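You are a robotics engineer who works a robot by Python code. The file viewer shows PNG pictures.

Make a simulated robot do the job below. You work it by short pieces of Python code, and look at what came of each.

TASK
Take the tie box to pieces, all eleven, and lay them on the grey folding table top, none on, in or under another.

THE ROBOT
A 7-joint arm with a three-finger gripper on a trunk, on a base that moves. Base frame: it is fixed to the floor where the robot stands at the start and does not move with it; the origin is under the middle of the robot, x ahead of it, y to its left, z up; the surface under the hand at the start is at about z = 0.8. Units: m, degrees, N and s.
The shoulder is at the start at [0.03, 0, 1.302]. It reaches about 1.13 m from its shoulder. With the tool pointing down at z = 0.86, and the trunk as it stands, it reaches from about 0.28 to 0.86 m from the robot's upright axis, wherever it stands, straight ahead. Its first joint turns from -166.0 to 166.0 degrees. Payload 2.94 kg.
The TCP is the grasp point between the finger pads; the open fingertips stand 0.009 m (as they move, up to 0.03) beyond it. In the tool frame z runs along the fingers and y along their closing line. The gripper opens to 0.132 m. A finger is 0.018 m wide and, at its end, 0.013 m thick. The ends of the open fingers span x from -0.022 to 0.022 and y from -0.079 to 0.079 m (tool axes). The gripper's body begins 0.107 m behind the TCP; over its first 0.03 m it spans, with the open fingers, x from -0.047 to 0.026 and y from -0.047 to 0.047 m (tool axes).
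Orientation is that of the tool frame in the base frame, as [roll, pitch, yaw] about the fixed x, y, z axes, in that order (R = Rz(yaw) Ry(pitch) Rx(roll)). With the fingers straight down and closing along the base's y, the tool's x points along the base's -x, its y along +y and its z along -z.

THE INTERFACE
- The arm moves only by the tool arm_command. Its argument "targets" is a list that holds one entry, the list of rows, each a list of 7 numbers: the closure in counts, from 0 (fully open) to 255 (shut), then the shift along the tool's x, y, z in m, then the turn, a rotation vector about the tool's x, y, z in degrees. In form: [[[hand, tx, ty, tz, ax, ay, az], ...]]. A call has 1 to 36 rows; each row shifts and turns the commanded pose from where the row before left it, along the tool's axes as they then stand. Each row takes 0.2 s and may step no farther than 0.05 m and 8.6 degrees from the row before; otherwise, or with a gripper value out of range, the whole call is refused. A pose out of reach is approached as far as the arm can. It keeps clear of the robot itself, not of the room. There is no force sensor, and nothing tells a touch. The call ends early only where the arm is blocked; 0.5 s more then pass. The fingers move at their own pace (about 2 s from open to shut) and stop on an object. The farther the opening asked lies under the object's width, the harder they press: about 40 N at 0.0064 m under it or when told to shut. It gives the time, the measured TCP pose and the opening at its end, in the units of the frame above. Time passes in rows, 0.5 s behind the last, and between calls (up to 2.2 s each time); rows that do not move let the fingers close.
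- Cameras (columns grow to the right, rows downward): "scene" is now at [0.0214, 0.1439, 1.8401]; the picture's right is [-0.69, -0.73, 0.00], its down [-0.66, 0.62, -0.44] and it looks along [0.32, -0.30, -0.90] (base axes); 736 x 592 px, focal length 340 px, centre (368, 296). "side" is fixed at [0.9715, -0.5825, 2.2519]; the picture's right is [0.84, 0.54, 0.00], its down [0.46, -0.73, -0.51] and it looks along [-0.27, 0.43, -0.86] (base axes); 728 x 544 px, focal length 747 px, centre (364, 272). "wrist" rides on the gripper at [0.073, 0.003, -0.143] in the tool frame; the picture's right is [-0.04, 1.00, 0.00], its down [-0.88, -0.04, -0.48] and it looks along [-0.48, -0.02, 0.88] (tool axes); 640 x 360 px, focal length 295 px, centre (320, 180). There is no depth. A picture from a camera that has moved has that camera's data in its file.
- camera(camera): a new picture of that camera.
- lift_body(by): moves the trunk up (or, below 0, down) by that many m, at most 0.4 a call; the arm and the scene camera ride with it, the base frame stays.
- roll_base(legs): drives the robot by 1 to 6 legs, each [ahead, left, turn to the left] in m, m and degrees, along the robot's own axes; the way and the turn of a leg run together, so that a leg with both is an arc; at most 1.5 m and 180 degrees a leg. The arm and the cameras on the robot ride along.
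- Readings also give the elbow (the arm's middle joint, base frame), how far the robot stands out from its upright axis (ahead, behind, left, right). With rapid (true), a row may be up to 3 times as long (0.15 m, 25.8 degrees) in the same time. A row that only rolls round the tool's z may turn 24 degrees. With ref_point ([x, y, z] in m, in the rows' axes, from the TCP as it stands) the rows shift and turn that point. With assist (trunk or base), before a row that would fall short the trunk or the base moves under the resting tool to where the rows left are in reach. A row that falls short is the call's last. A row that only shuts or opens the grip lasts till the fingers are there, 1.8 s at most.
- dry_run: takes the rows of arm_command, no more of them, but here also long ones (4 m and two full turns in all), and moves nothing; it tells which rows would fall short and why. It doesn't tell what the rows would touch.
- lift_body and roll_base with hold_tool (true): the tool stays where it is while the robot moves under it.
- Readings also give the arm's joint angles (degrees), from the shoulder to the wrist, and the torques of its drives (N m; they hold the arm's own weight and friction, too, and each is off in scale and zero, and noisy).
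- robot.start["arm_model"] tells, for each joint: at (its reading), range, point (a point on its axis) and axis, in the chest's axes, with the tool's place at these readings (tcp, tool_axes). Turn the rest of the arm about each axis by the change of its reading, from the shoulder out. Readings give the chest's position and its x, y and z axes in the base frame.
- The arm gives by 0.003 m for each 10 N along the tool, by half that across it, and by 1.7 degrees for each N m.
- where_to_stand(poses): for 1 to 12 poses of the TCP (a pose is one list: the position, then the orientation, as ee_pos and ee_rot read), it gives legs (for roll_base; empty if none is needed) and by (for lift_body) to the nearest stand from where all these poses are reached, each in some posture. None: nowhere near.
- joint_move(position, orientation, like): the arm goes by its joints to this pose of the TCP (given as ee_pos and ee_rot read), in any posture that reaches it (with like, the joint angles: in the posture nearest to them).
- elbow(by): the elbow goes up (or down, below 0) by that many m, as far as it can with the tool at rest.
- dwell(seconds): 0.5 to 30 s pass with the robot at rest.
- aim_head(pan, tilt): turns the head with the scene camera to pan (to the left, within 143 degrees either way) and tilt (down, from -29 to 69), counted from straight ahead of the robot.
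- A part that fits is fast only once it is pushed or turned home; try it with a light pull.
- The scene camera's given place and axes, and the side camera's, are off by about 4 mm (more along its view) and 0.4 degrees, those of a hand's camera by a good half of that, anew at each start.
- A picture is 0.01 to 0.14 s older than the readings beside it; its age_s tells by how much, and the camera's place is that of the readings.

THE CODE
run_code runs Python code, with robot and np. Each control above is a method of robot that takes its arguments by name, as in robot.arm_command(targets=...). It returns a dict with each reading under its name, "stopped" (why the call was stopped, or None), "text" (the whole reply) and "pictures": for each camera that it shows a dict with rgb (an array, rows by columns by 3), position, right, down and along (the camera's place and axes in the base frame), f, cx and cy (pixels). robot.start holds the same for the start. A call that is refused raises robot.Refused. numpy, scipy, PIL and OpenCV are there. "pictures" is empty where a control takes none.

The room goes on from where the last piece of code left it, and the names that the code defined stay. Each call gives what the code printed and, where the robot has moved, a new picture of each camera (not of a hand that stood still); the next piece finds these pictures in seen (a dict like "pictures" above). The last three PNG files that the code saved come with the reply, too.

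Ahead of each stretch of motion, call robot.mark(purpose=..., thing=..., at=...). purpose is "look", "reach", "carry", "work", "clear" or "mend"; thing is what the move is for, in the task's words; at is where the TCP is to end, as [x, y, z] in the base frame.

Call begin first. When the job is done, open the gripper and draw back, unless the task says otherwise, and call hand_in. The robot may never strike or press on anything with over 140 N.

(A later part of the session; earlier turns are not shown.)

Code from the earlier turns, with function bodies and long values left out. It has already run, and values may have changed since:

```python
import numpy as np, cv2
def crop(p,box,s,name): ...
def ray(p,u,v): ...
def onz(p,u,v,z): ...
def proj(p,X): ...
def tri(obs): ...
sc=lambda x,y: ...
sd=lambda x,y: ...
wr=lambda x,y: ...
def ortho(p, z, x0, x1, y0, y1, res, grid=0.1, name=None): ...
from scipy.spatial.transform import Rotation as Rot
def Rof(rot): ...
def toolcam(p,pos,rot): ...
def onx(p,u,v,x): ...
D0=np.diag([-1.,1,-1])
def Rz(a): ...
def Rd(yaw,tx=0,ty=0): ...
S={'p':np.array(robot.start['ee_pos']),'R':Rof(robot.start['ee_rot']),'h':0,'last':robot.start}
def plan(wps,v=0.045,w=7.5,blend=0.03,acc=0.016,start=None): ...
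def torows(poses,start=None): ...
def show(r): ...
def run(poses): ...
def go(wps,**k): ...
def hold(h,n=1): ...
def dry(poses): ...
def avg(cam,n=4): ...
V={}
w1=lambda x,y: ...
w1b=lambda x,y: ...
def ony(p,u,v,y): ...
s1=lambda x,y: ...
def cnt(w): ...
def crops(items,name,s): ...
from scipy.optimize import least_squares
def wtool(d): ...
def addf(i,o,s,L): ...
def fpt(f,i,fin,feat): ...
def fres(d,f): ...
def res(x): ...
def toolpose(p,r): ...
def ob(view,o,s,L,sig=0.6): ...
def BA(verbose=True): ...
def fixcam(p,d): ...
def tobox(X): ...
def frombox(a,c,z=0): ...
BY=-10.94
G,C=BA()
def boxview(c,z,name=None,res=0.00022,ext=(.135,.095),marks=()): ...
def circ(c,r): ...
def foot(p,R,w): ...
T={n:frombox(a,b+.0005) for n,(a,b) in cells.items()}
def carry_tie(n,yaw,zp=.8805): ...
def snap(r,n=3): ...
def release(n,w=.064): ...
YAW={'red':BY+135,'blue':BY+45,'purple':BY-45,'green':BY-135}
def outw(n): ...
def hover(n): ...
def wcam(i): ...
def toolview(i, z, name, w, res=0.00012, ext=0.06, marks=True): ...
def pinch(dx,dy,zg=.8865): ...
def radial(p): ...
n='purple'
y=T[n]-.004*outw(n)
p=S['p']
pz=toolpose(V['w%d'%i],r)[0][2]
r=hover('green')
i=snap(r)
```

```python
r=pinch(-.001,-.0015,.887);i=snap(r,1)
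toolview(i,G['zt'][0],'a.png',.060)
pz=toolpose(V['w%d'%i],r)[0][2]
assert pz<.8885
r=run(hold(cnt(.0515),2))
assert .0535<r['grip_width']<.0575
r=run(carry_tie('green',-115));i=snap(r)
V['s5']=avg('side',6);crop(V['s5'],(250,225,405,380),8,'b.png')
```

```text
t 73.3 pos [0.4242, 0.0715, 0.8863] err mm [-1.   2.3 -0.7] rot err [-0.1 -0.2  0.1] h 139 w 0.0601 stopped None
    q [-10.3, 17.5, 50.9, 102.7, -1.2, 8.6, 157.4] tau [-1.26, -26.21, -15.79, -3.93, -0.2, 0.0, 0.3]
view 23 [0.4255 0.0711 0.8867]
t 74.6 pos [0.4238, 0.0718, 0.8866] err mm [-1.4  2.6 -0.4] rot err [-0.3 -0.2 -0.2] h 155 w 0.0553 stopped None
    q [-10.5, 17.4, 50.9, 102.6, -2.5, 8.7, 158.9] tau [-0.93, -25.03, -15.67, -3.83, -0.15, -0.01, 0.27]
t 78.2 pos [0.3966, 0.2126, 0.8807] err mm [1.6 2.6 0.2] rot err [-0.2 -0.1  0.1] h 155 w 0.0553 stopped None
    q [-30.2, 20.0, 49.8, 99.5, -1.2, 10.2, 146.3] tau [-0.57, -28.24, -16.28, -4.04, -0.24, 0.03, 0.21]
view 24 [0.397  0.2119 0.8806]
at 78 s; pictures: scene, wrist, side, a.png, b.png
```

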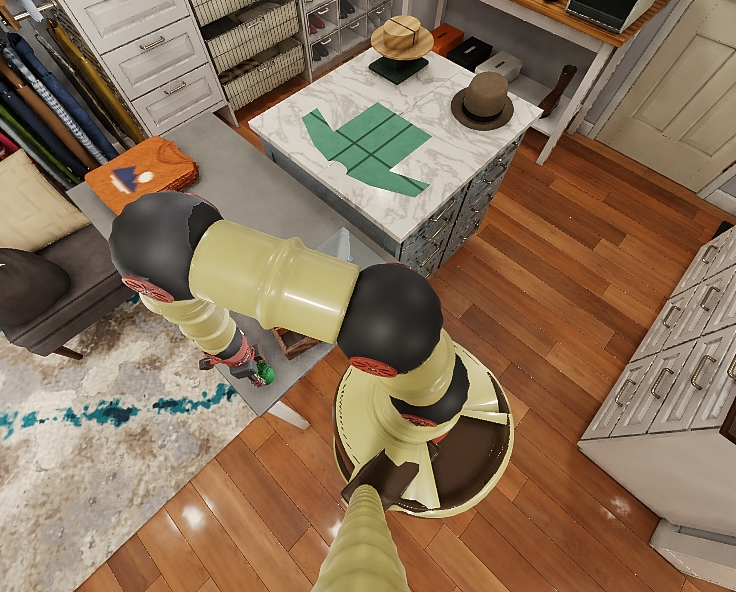

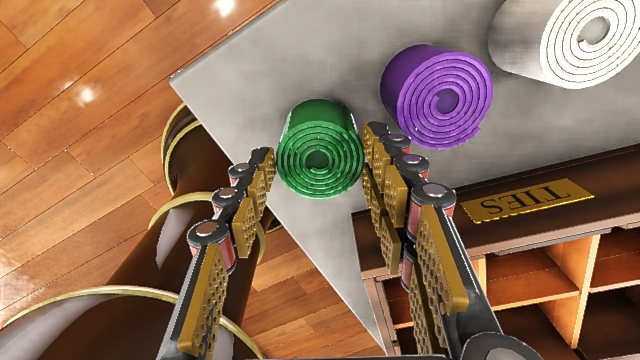

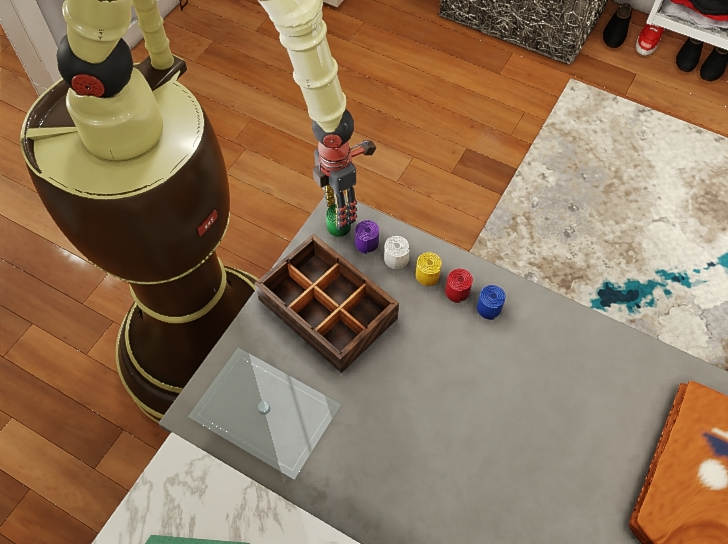

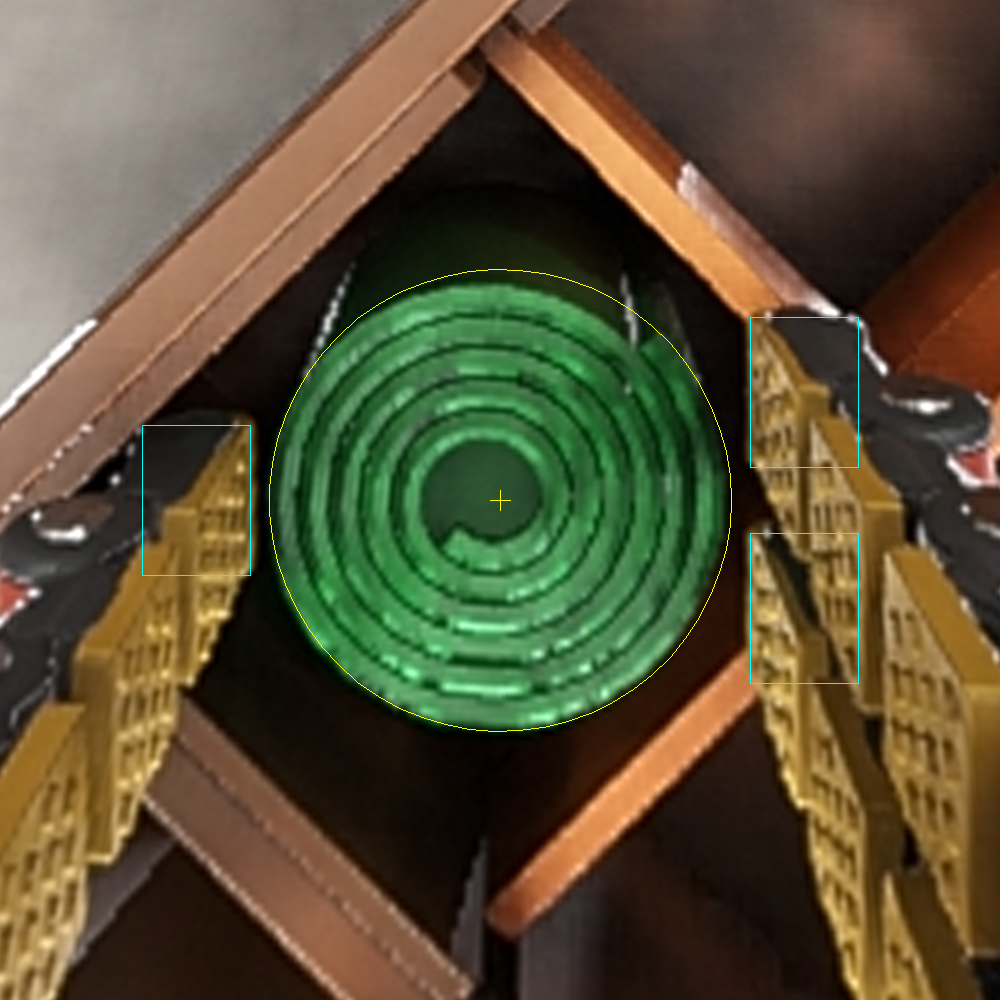

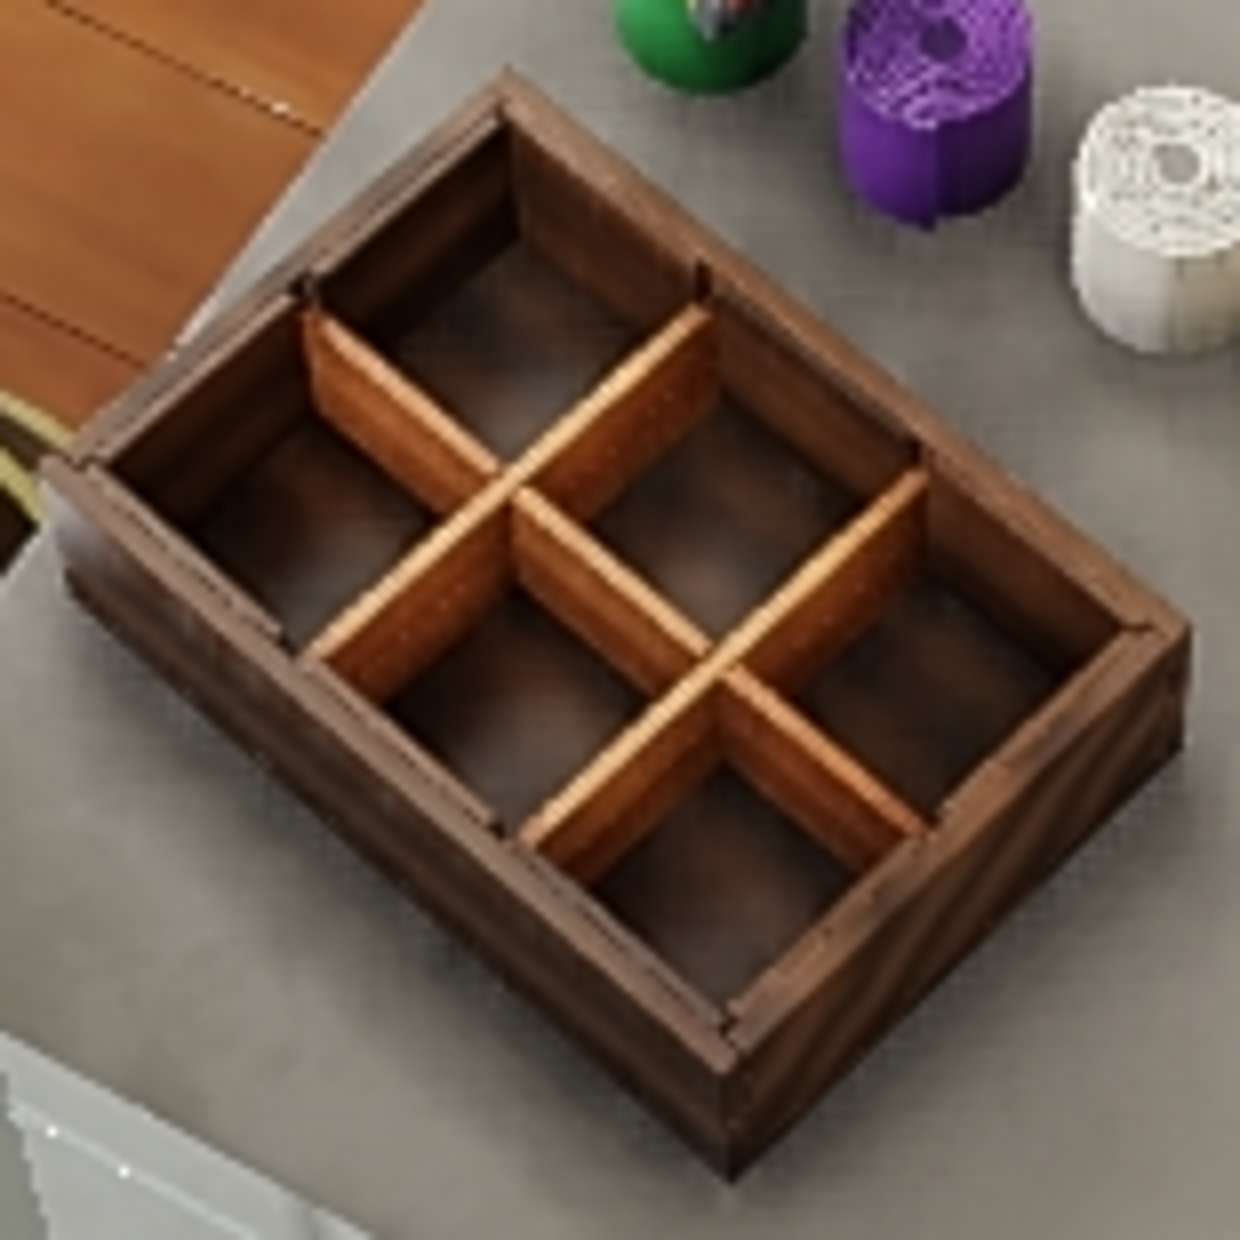

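```python
release('green tie',.063)
ZG=.873
g1=frombox(-.0395,.030,ZG)+[0,-.001,0];p=S['p']
robot.mark(purpose='reach',thing='near short divider',at=list(g1))
r=go([([p[0],p[1],.93],None,None),([g1[0],g1[1],.93],Rd(BY-90),cnt(.028)),(g1,None,None,.02)],v=.04,acc=.012,blend=.02)
i=snap(r)
toolview(i,G['zd'][0],'a.png',.028,res=.0002,ext=.12);
```

```text
t 79.0 pos [0.3971, 0.2122, 0.8817] err mm [2.1 2.2 1.2] rot err [-0.2 -0.1  0.1] h 133 w 0.0633 stopped None
    q [-30.2, 20.0, 49.8, 99.5, -1.3, 10.4, 146.4] tau [-0.83, -27.34, -16.21, -3.83, -0.04, 0.17, 0.23]
t 81.7 pos [0.4628, 0.0552, 0.8725] err mm [ 0.7  1.6 -0.5] rot err [-0.4  0.1  0. ] h 201 w 0.0284 stopped None
    q [-7.5, 22.3, 49.1, 97.4, -1.4, 10.9, 109.7] tau [-1.21, -28.72, -16.44, -3.83, -0.22, 0.01, 0.24]
view 25 [0.4636 0.055  0.872 ]
at 82 s; pictures: scene, wrist, side, a.png
```

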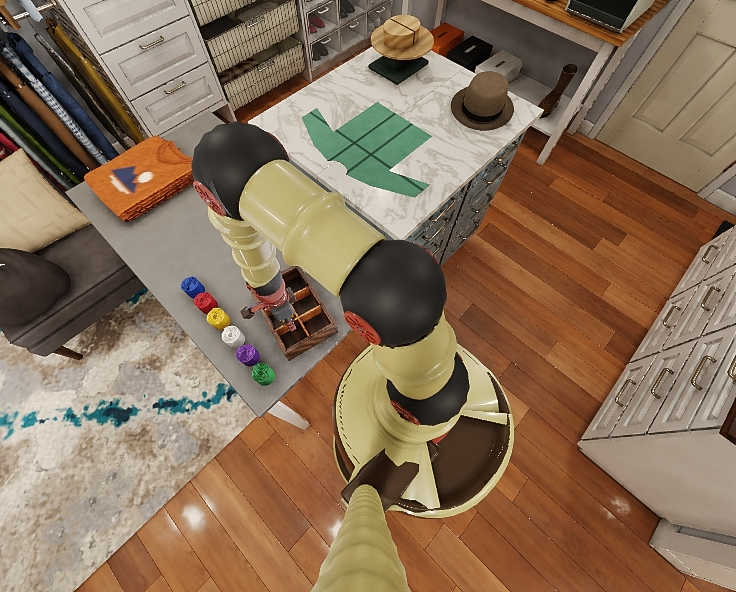

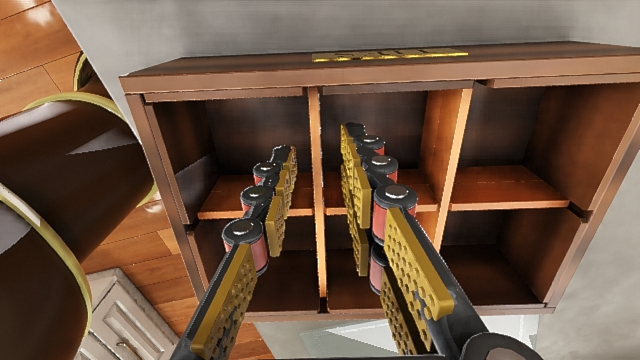

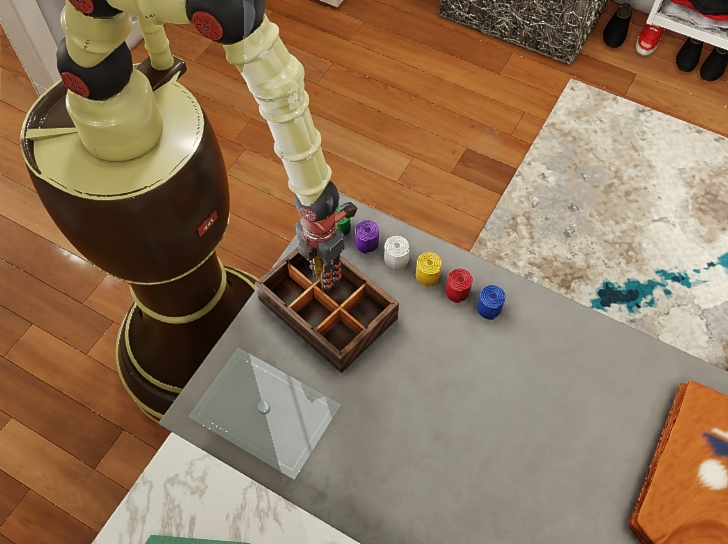

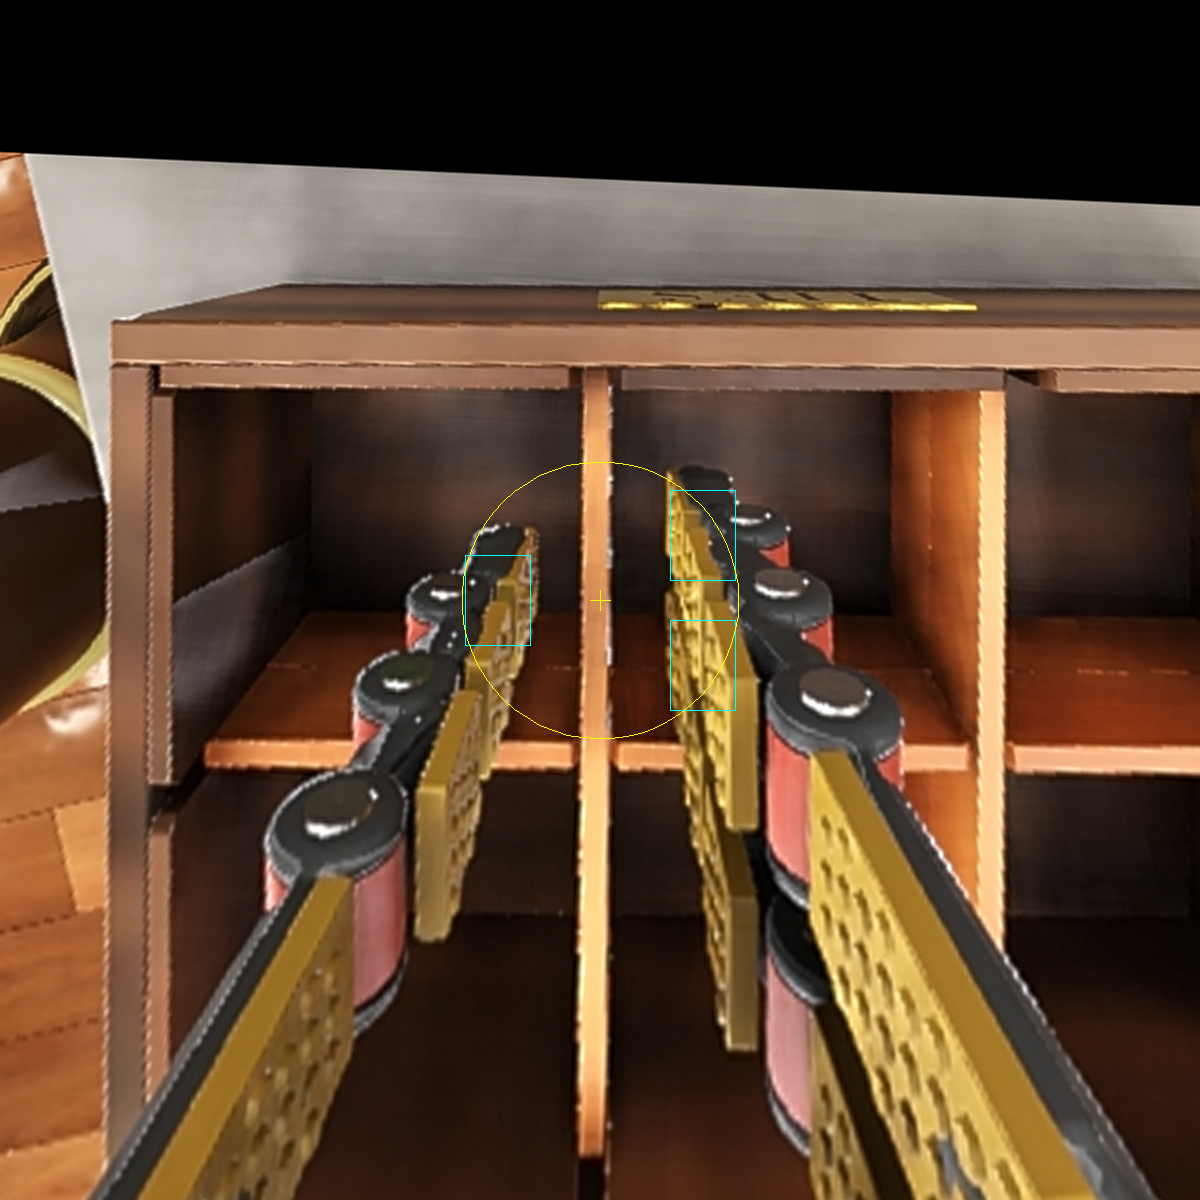

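```python
p=S['p']+S['R']@[0,-.0008,0];R=S['R']@Rot.from_rotvec([0,0,0],degrees=True).as_matrix()
r=run([(p,R,cnt(.02)),(p,R,255),(p,R,255)])
assert .002<r['grip_width']<.007
robot.mark(purpose='work',thing='near short divider',at=[p[0],p[1],.955])
r=go([(p+[0,0,.035],None,None)],v=.01,acc=.005)
i=snap(r);V['s6']=avg('side',4);crop(V['s6'],(250,225,405,380),7,'b.png')
```

```text
t 83.4 pos [0.4622, 0.0566, 0.8729] err mm [ 0.9  2.9 -0.1] rot err [-0.4  0.1  0.1] h 255 w 0.005 stopped None
    q [-7.5, 22.3, 49.1, 97.5, -1.7, 11.0, 110.0] tau [-0.91, -28.29, -16.67, -4.41, -0.12, 0.11, 0.2]
t 84.9 pos [0.4611, 0.056, 0.9086] err mm [-0.2  2.3  0.6] rot err [-0.3 -0.1 -0.1] h 255 w 0.005 stopped None
    q [-7.5, 17.7, 47.6, 100.6, -1.8, 13.8, 110.2] tau [-1.17, -26.77, -16.43, -4.4, -0.11, 0.74, 0.11]
view 26 [0.4627 0.0551 0.909 ]
at 85 s; pictures: scene, wrist, side, b.png
```

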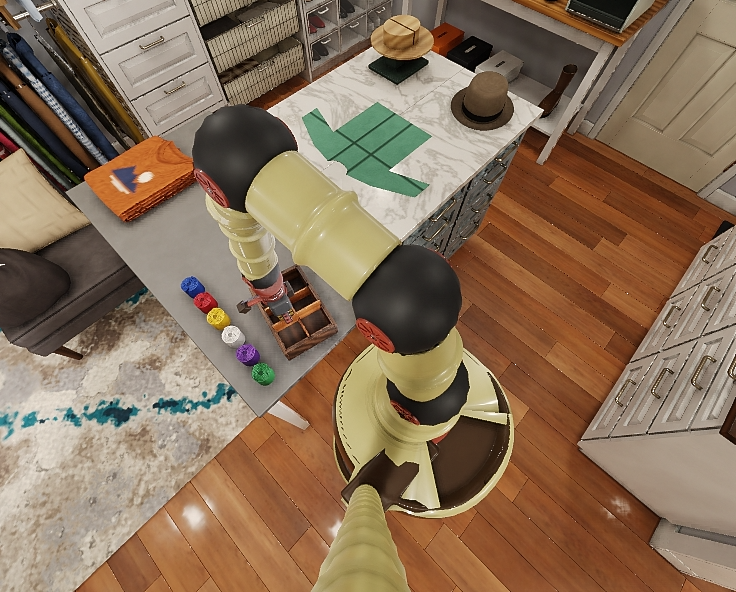

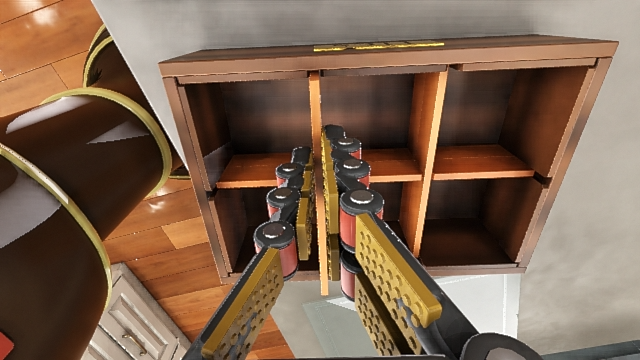

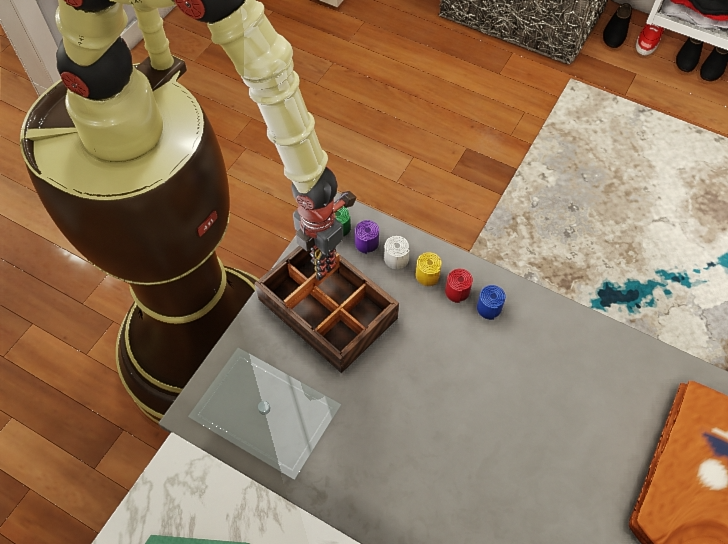

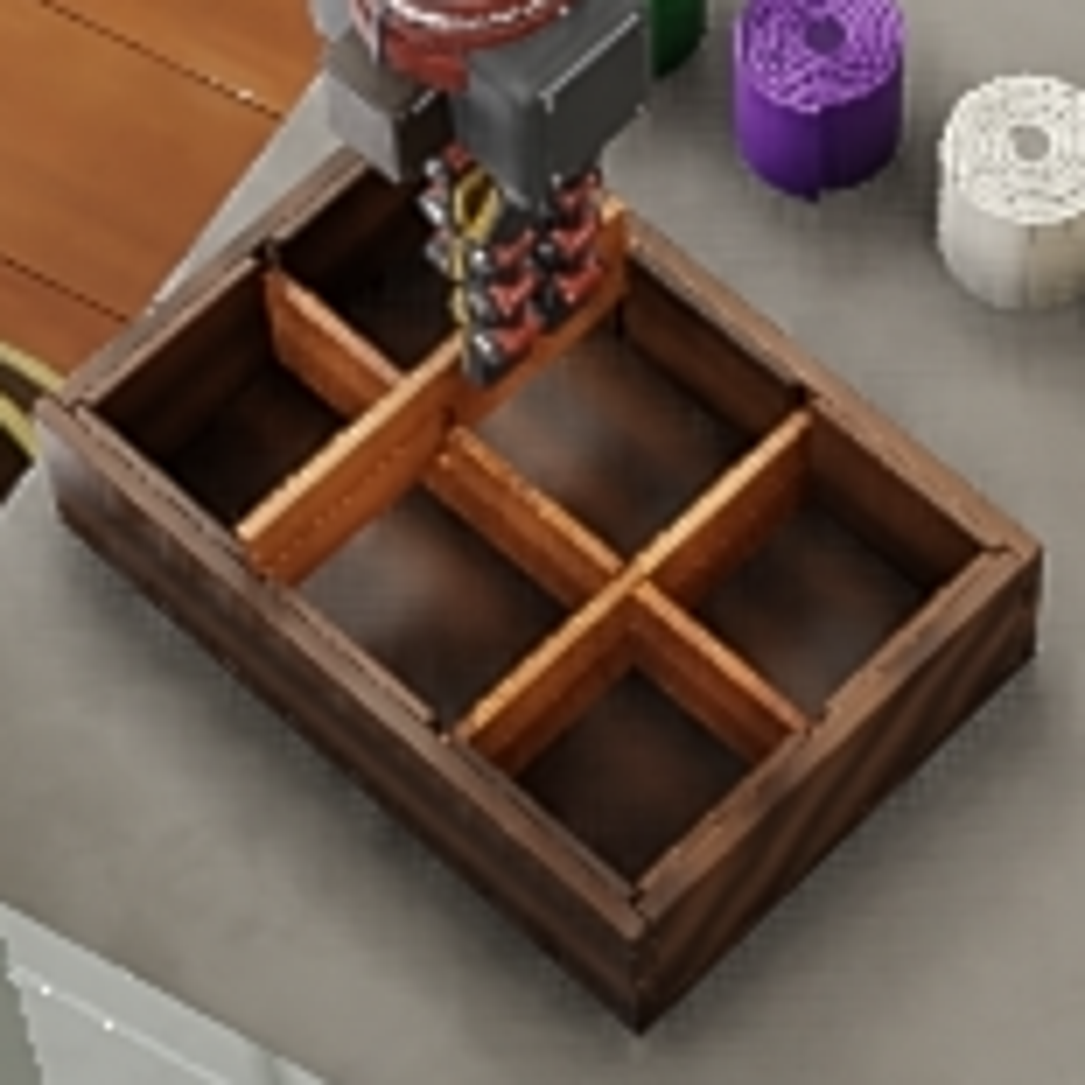

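```python
def Rlay(az,th,rel=-90): return Rz(az)@Rot.from_euler('y',-th,degrees=True).as_matrix()@Rz(rel)@D0
def laypose(xe,ye,ze,edge):
    az=np.degrees(np.arctan2(ye,xe-.03));R=Rlay(az,45)
    return np.array([xe,ye,ze])-R@[0,-.0025,edge],R,az
def carry_div(name,xe,ye,edge,zup=.965):
    q,R,az=laypose(xe,ye,.801,edge);p=S['p'];u=Rz(az)@[1,0,0]
    mid=q-u*.10;mid[2]=zup
    robot.mark(purpose='carry',thing=name,at=list(q))
    return plan([([p[0],p[1],zup],S['R'],None,.018),(mid,Rlay(az,22),None),(q+[0,0,.04],R,None,.035),(q+[0,0,.006],None,None,.018),(q,None,None,.005)],v=.04,acc=.012,blend=.02,w=7)
ps=carry_div('near short divider',.885,.058,.0654)
d=robot.dry_run(targets=[torows(ps)]);print(len(ps),d['text'])
assert 'every row is in reach' in d['text']
r=run(ps);i=snap(r)
pp,RR=toolpose(V['w%d'%i],r);print('edge',pp+RR@[.05,-.0025,.0654],pp+RR@[-.11,-.0025,.0654])
crop(V['w%d'%i],(200,40,440,320),4,'a.png')
```

```text
19 every row is in reach
t 89.2 pos [0.8419, 0.0546, 0.8503] err mm [ 1.3 -0.4  1.3] rot err [-0.3  0.2  0.3] h 255 w 0.005 stopped None
    q [-3.9, 50.4, 41.6, 61.2, 0.1, -18.4, 89.6] tau [-0.91, -43.55, -20.65, -8.45, -0.13, -1.96, 0.24]
view 27 [0.8423 0.0546 0.8503]
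edge [0.883  0.1074 0.8019] [ 0.8945 -0.0521  0.8028]
at 89 s; pictures: scene, wrist, side, a.png
```

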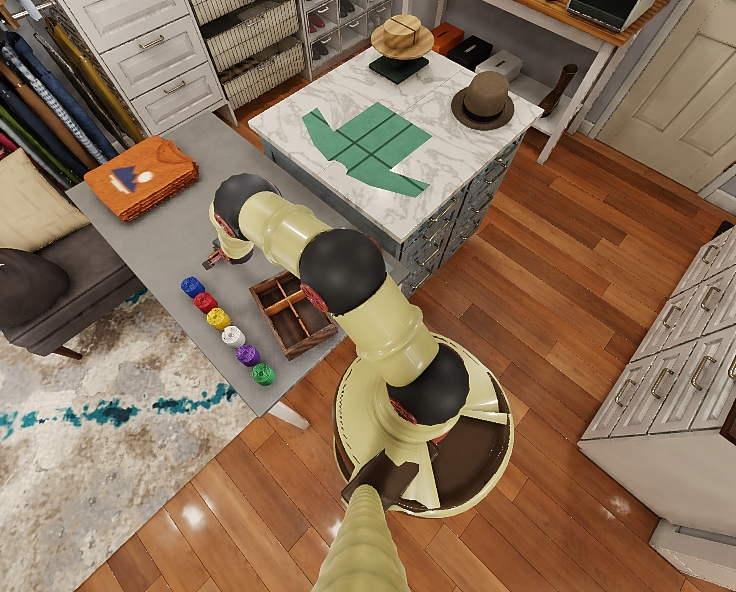

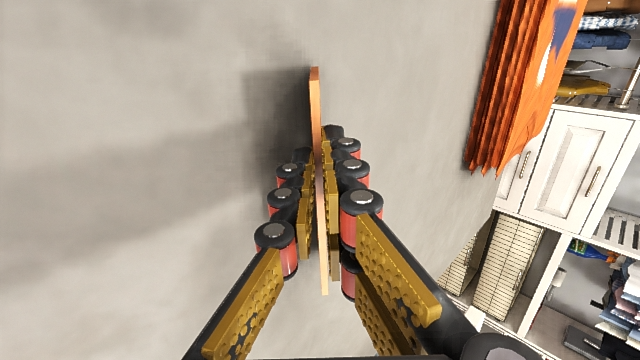

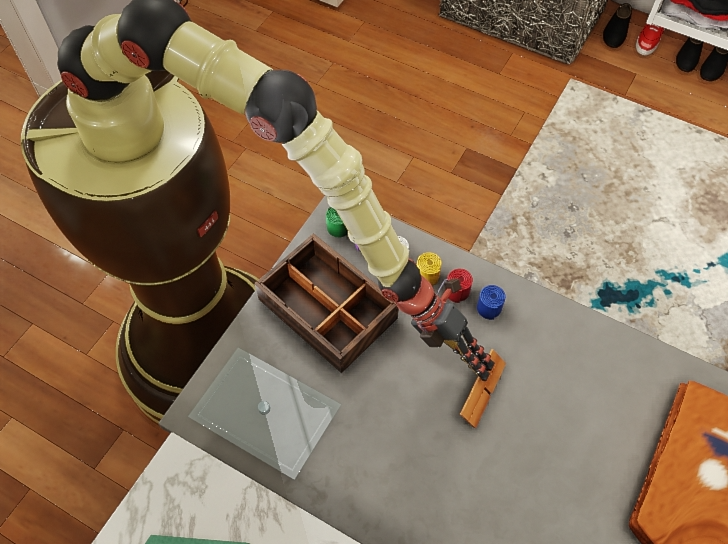

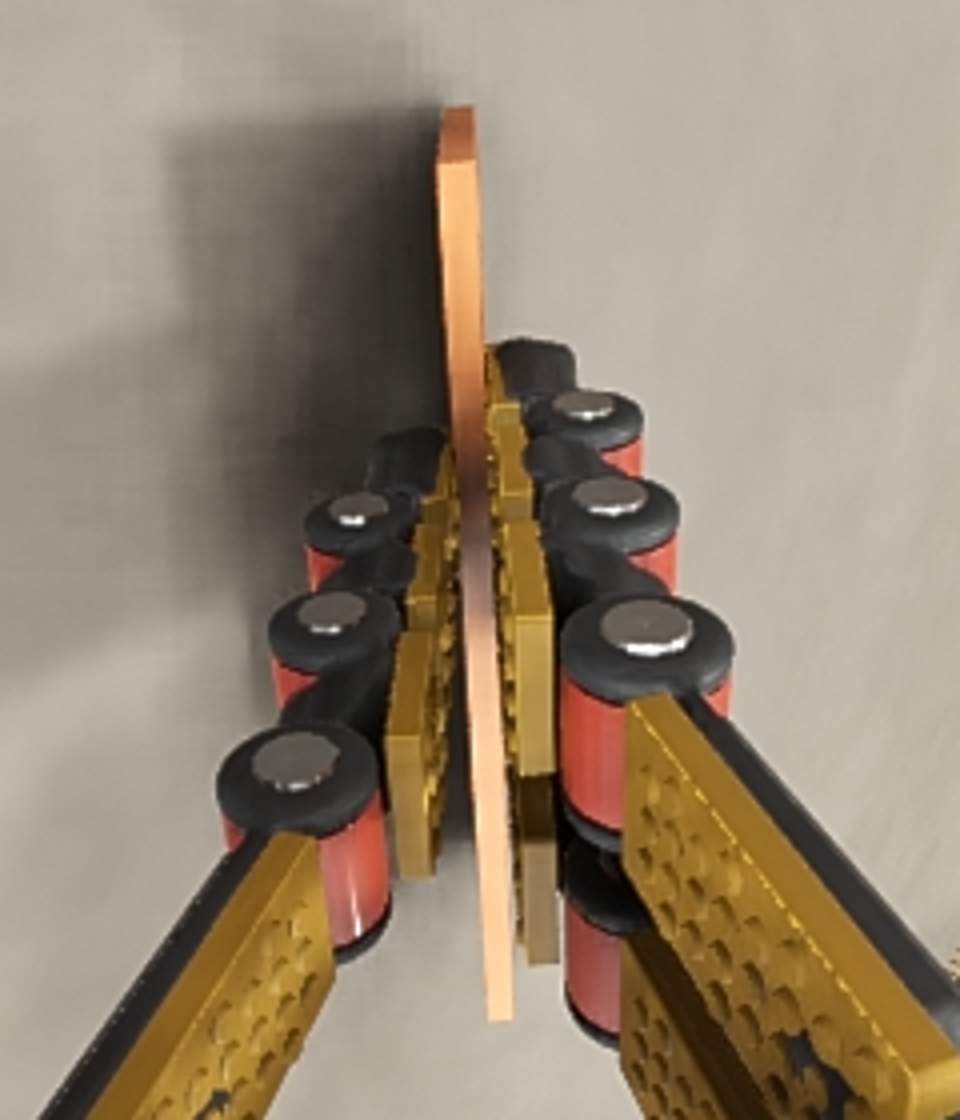

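```python
def lay_release(name):
    p=S['p'].copy();R=S['R'];u=R[:,2]*[1,1,0];u/=np.linalg.norm(u)
    robot.mark(purpose='clear',thing=name,at=list(p-u*.035+[0,0,.012]))
    r=run([(p,R,cnt(.036))])
    w=robot.camera(camera='wrist')['pictures']['wrist'];crop(w,(200,40,440,320),3,'a.png')
    return go([(p-u*.022,None,None),(p-u*.035+[0,0,.012],None,None)],v=.012,acc=.006)
r=lay_release('near short divider');i=snap(r)
```

```text
t 90.1 pos [0.8422, 0.0542, 0.8502] err mm [ 1.6 -0.8  1.2] rot err [-0.1  0.2  0.1] h 185 w 0.0359 stopped None
    q [-3.8, 50.4, 41.6, 61.2, -0.3, -18.5, 90.1] tau [-0.69, -43.14, -20.36, -9.25, -0.17, -2.11, 0.32]
t 91.9 pos [0.8056, 0.0564, 0.8614] err mm [-0.1  3.8  0.4] rot err [-0.2  0.2  0.1] h 185 w 0.0359 stopped None
    q [-4.0, 45.0, 45.0, 66.9, 0.1, -22.2, 89.8] tau [-0.48, -41.38, -19.9, -8.15, -0.11, -1.96, 0.2]
view 28 [0.806  0.0554 0.8612]
at 92 s; pictures: scene, wrist, side, a.png
```

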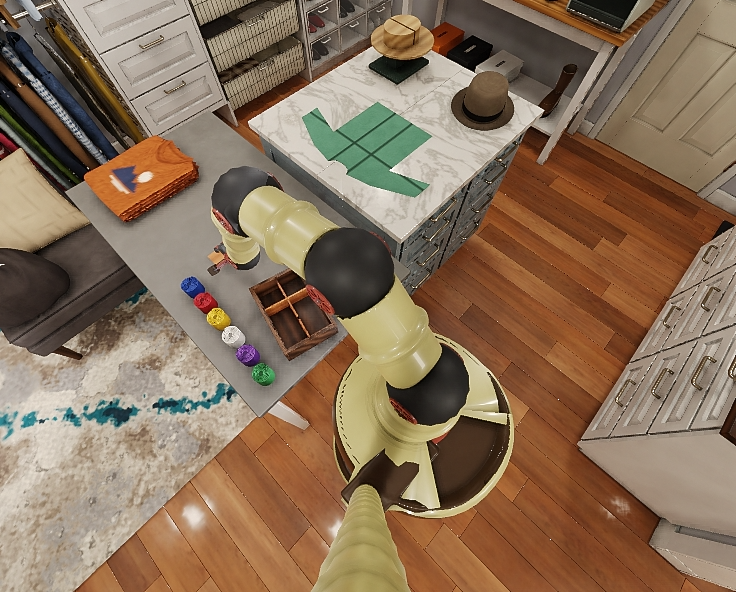

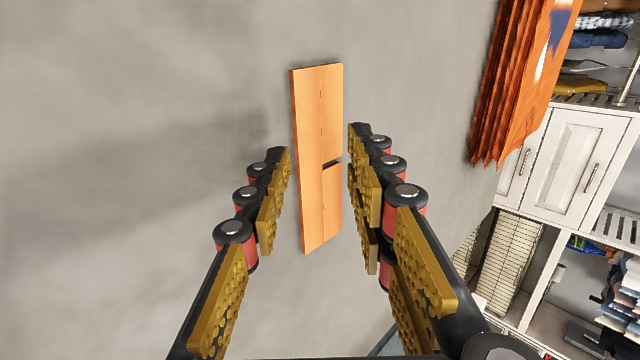

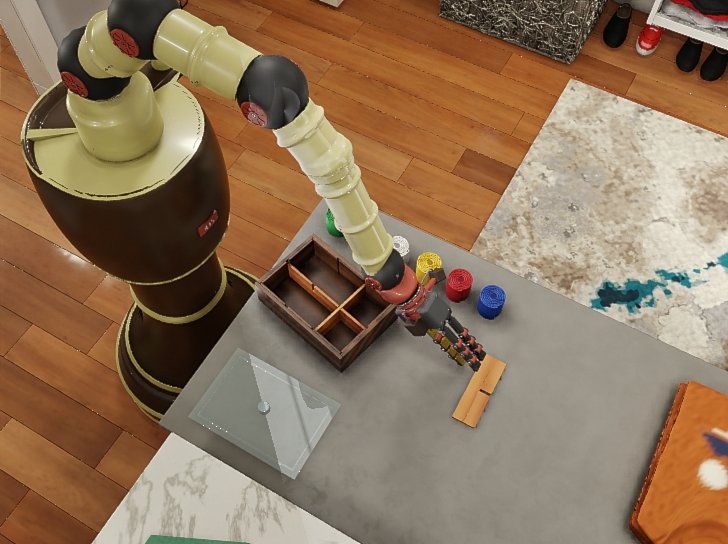

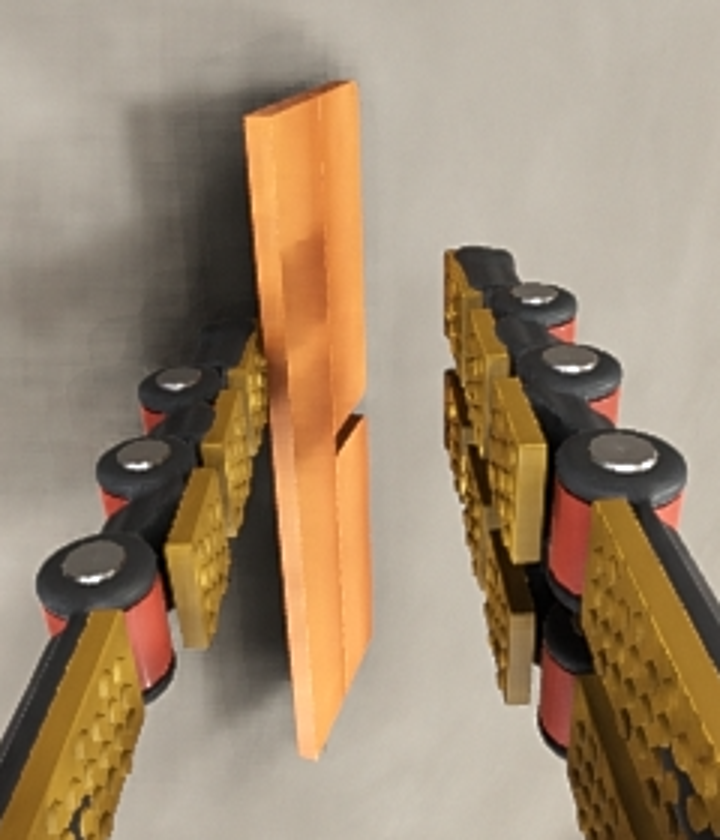

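```python
g2=frombox(.039,.030,ZG)+[-.0008,-.001,0];p=S['p']
robot.mark(purpose='reach',thing='far short divider',at=list(g2))
r=go([([p[0]-.06,p[1]-.003,.935],Rlay(3.5,36),None),([g2[0],g2[1],.935],Rd(BY-90),cnt(.028)),(g2,None,None,.02)],v=.04,acc=.012,blend=.025,w=7)
i=snap(r)
toolview(i,G['zd'][0],'a.png',.028,res=.0002,ext=.12);
print([onz(wcam(28),u,v,.806) for u,v in((291,70),(343,62),(342,230),(305,254))])
```

```text
t 97.7 pos [0.6016, 0.0428, 0.9347] err mm [63.3  4.3 61.7] rot err [ -1.3 -11.6   4.2] h 201 w 0.0294 stopped None
    q [-5.0, 50.2, -8.6, 121.2, 161.9, -5.7, -60.4] tau [-0.91, -36.05, -15.39, -5.63, -0.2, 0.86, 0.24]
view 29 [0.6021 0.0421 0.9348]
[array([0.835 , 0.1058, 0.806 ]), array([0.8861, 0.1082, 0.806 ]), array([ 0.8945, -0.0501,  0.806 ]), array([ 0.844, -0.051,  0.806])]
at 98 s; pictures: scene, wrist, side, a.png
```

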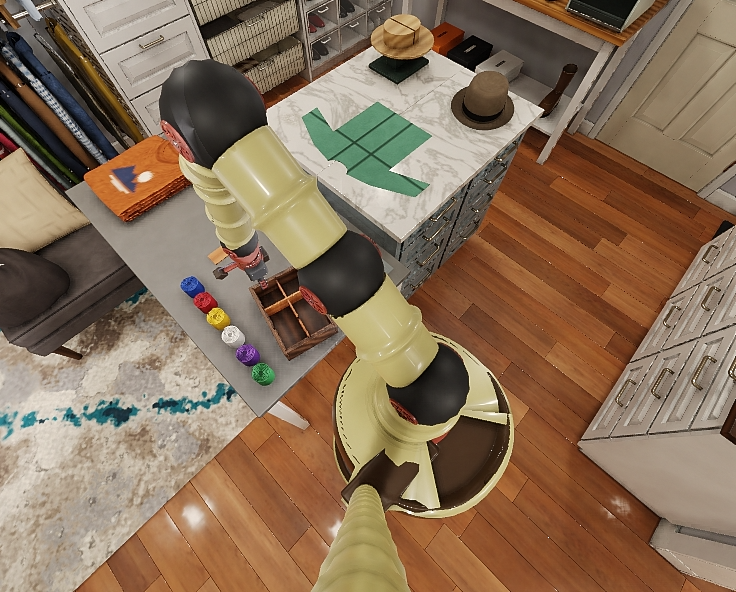

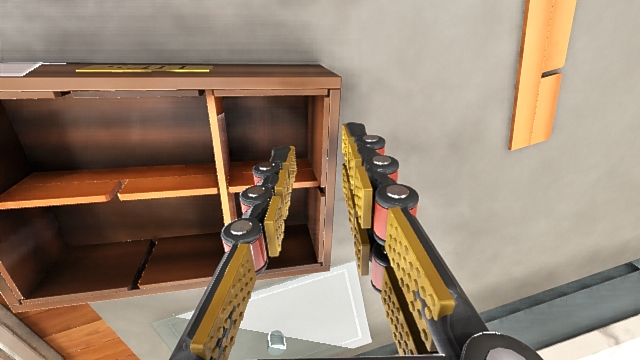

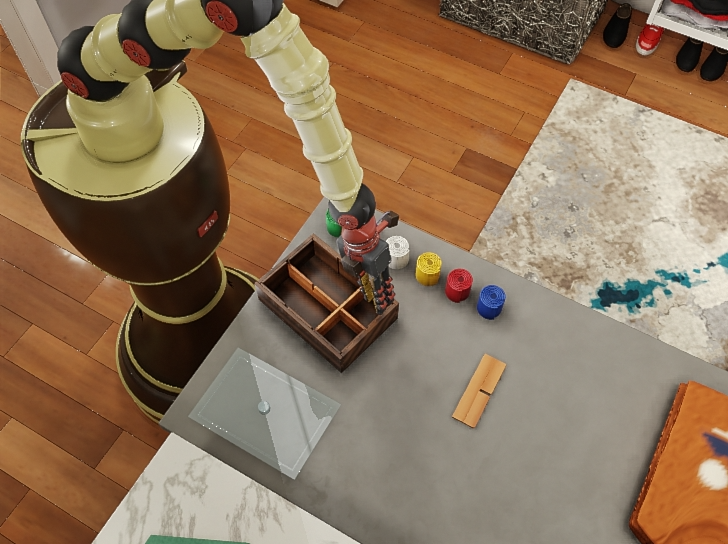

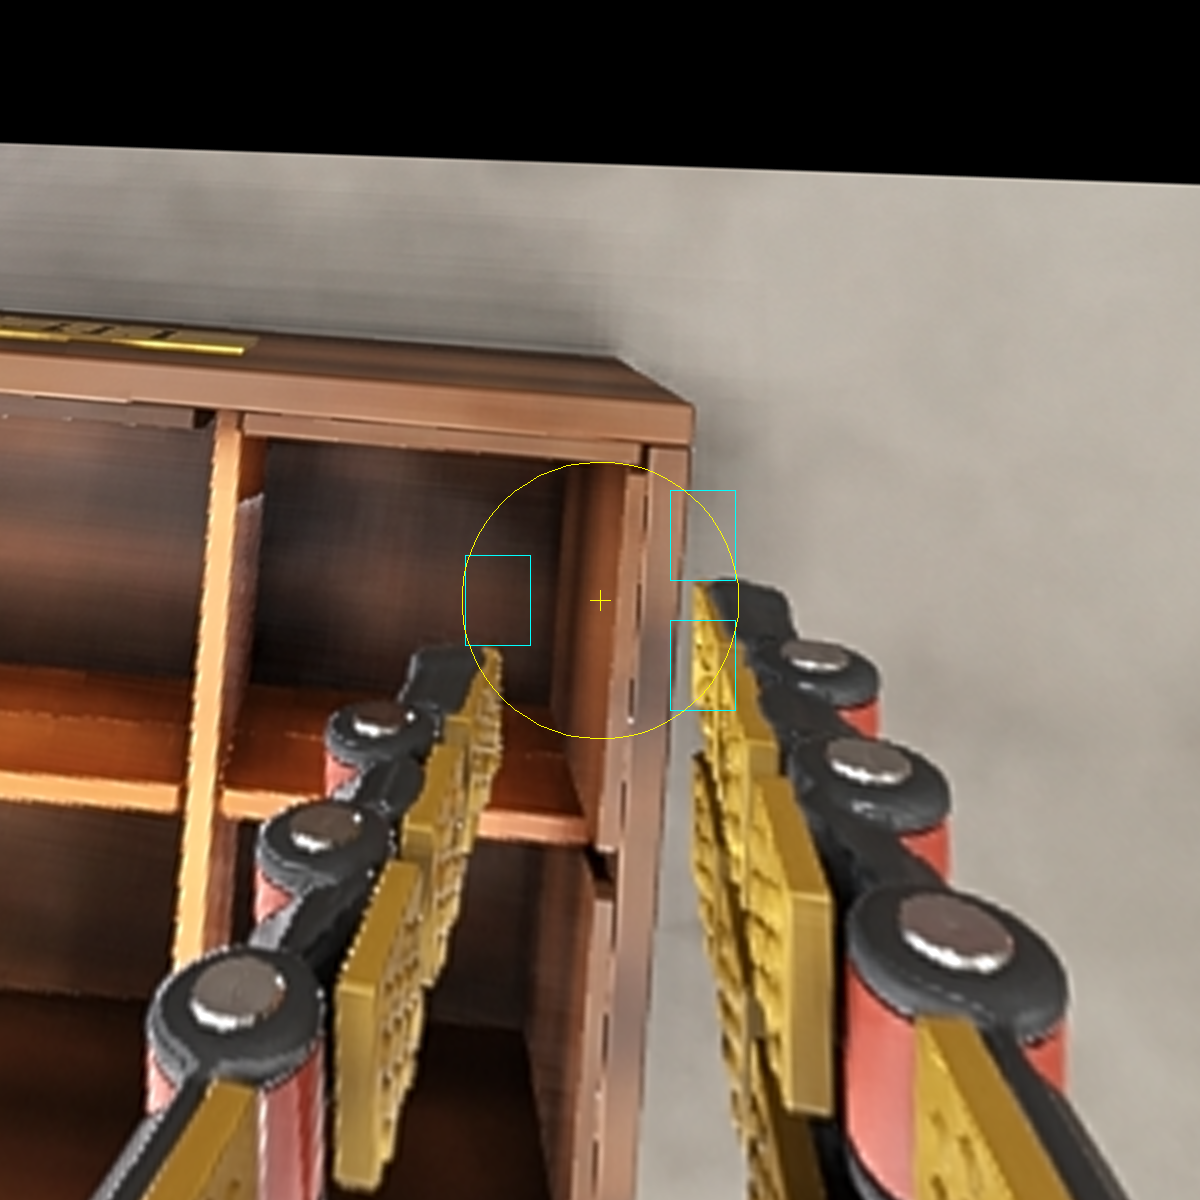

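```python
print(S['last']['text'])
AM=robot.start['arm_model']
def FK(q,r=None):
    r=r or S['last'];Tm=np.eye(4)
    for a,p0,ax,qq in zip(AM['at'],AM['point'],AM['axis'],q):
        ax=np.array(ax)/np.linalg.norm(ax);R=Rot.from_rotvec(ax*np.radians(qq-a)).as_matrix();M=np.eye(4);M[:3,:3]=R;M[:3,3]=np.array(p0)-R@p0;Tm=Tm@M
    Rc=np.array(r['chest axes']).T
    return np.array(r['chest position'])+Rc@(Tm[:3,:3]@AM['tcp']+Tm[:3,3]),Rc@Tm[:3,:3]@np.array(AM['tool_axes']).T
q0=np.array(S['last']['joint angles']);print(FK(q0)[0],Rot.from_matrix(FK(q0)[1]).as_euler('xyz',degrees=True))
def IK(p,R,like):
    f=lambda q:np.r_[(FK(q)[0]-p)*1e3,Rot.from_matrix(FK(q)[1]@R.T).as_rotvec(degrees=True)*3,(q-like)*.01]
    return least_squares(f,np.array(like,float)).x
for z in(.96,.98):
    q1=IK(np.array([g2[0],g2[1],z]),Rd(BY-90),np.array([-4,20,42,95,0,22,105.]));print(q1.round(1))
    for t in np.linspace(0,1,9):
        p,R=FK(q0+(q1-q0)*t);print(p.round(3),(p+R[:,2]*.03).round(3),R[:,2].round(2))
```

```text
clock: 97.7
ee_pos: [0.6016, 0.0428, 0.9347]
ee_rot: [168.3, -0.5, 83.3]
grip_width: 0.0294
joint angles: [-5.0, 50.2, -8.6, 121.2, 161.9, -5.7, -60.4]
joint torques: [-0.91, -36.05, -15.39, -5.63, -0.2, 0.86, 0.24]
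elbow: [0.379, 0.0298, 1.5827]
out of reach, approached as far as the arm can: row 9 (row 9: joint 5 at its end (1 is at the shoulder); short by 0.032 m and 7.0 degrees)
joints allow a turn about the tool's z of: [230.0, -110.0]
trunk travel left (down, up): [-0.366, 0.174]
robot x, y, heading: [0.0027, -0.0016, -0.2]
stands out: [0.637, 0.27, 0.27, 0.27]
chest position: [0.0075, 0.0016, 1.2985]
chest axes: [[1.0, 0.0, -0.0055], [0.0, 1.0, -0.0013], [0.0055, 0.0013, 1.0]]
head pan, tilt: [-43.3, 63.9]
[0.5988 0.0441 0.9366] [168.2195  -0.4597  83.2957]
[ -4.   19.9  40.5  94.1   0.4  25.3 104.5]
[0.599 0.044 0.937] [0.605 0.044 0.907] [ 0.2  -0.02 -0.98]
[0.624 0.048 0.949] [0.633 0.048 0.92 ] [ 0.29  0.   -0.96]
[0.64  0.061 0.96 ] [0.65  0.063 0.932] [ 0.34  0.06 -0.94]
[0.644 0.079 0.968] [0.654 0.083 0.94 ] [ 0.35  0.13 -0.93]
[0.634 0.095 0.971] [0.644 0.101 0.944] [ 0.32  0.19 -0.93]
[0.613 0.103 0.971] [0.621 0.109 0.942] [ 0.24  0.22 -0.94]
[0.586 0.097 0.967] [0.591 0.103 0.938] [ 0.15  0.21 -0.97]
[0.559 0.075 0.962] [0.561 0.079 0.933] [ 0.06  0.13 -0.99]
[0.538 0.039 0.96 ] [0.538 0.039 0.93 ] [ 0. -0. -1.]
[ -3.9  17.9  39.7  95.1   0.4  27.2 104.6]
[0.599 0.044 0.937] [0.605 0.044 0.907] [ 0.2  -0.02 -0.98]
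[0.626 0.049 0.952] [0.635 0.049 0.923] [ 0.29  0.   -0.96]
[0.643 0.064 0.966] [0.654 0.065 0.938] [ 0.35  0.06 -0.93]
[0.647 0.083 0.977] [0.658 0.087 0.949] [ 0.36  0.14 -0.92]
[0.637 0.1   0.983] [0.647 0.106 0.956] [ 0.33  0.21 -0.92]
[0.615 0.107 0.985] [0.623 0.115 0.957] [ 0.25  0.24 -0.94]
[0.587 0.101 0.983] [0.591 0.107 0.954] [ 0.15  0.22 -0.96]
[0.559 0.077 0.98 ] [0.561 0.082 0.951] [ 0.06  0.14 -0.99]
[0.538 0.039 0.98 ] [0.538 0.039 0.95 ] [ 0. -0. -1.]
at 98 s; pictures: none, as the robot has not moved
```

```python
def eul(R): return [float(x) for x in Rot.from_matrix(R).as_euler('xyz',degrees=True)]
def jmove(p,R,like):
    r=robot.joint_move(position=[float(x) for x in p],orientation=eul(R),like=[float(x) for x in like])
    S['p']=np.array(p,float);S['R']=R;S['last']=r;show(r);return r
robot.mark(purpose='mend',thing='far short divider',at=[g2[0],g2[1],.95])
r=jmove([g2[0],g2[1],.95],Rd(BY-90),[-4,21,41,93.5,0.4,24,104.5])
assert np.linalg.norm(np.array(r['ee_pos'])-S['p'])<.005 and abs(r['joint angles'][4])<20
robot.mark(purpose='reach',thing='far short divider',at=list(g2))
r=go([(g2,None,cnt(.028))],v=.025,acc=.012)
i=snap(r)
toolview(i,G['zd'][0],'a.png',.028,res=.0002,ext=.12);
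```

```text
t 102.3 pos [0.539, 0.0393, 0.9508] err mm [0.7 0.8 0.8] rot err [0.1 0.3 0. ] h 201 w 0.0294 stopped None
    q [-4.2, 47.2, -8.9, 123.4, 0.4, 18.2, 104.7] tau [-1.39, -33.36, -15.41, -5.58, -0.2, 0.24, 0.22]
t 103.8 pos [0.5386, 0.0394, 0.8727] err mm [ 0.3  0.9 -0.3] rot err [-0.3  0.1 -0.1] h 201 w 0.0281 stopped None
    q [-4.4, 54.9, -5.4, 118.9, -0.5, 11.4, 105.7] tau [-1.18, -36.91, -15.54, -4.22, -0.18, 0.06, 0.25]
view 30 [0.539  0.0391 0.8729]
at 104 s; pictures: scene, wrist, side, a.png
```

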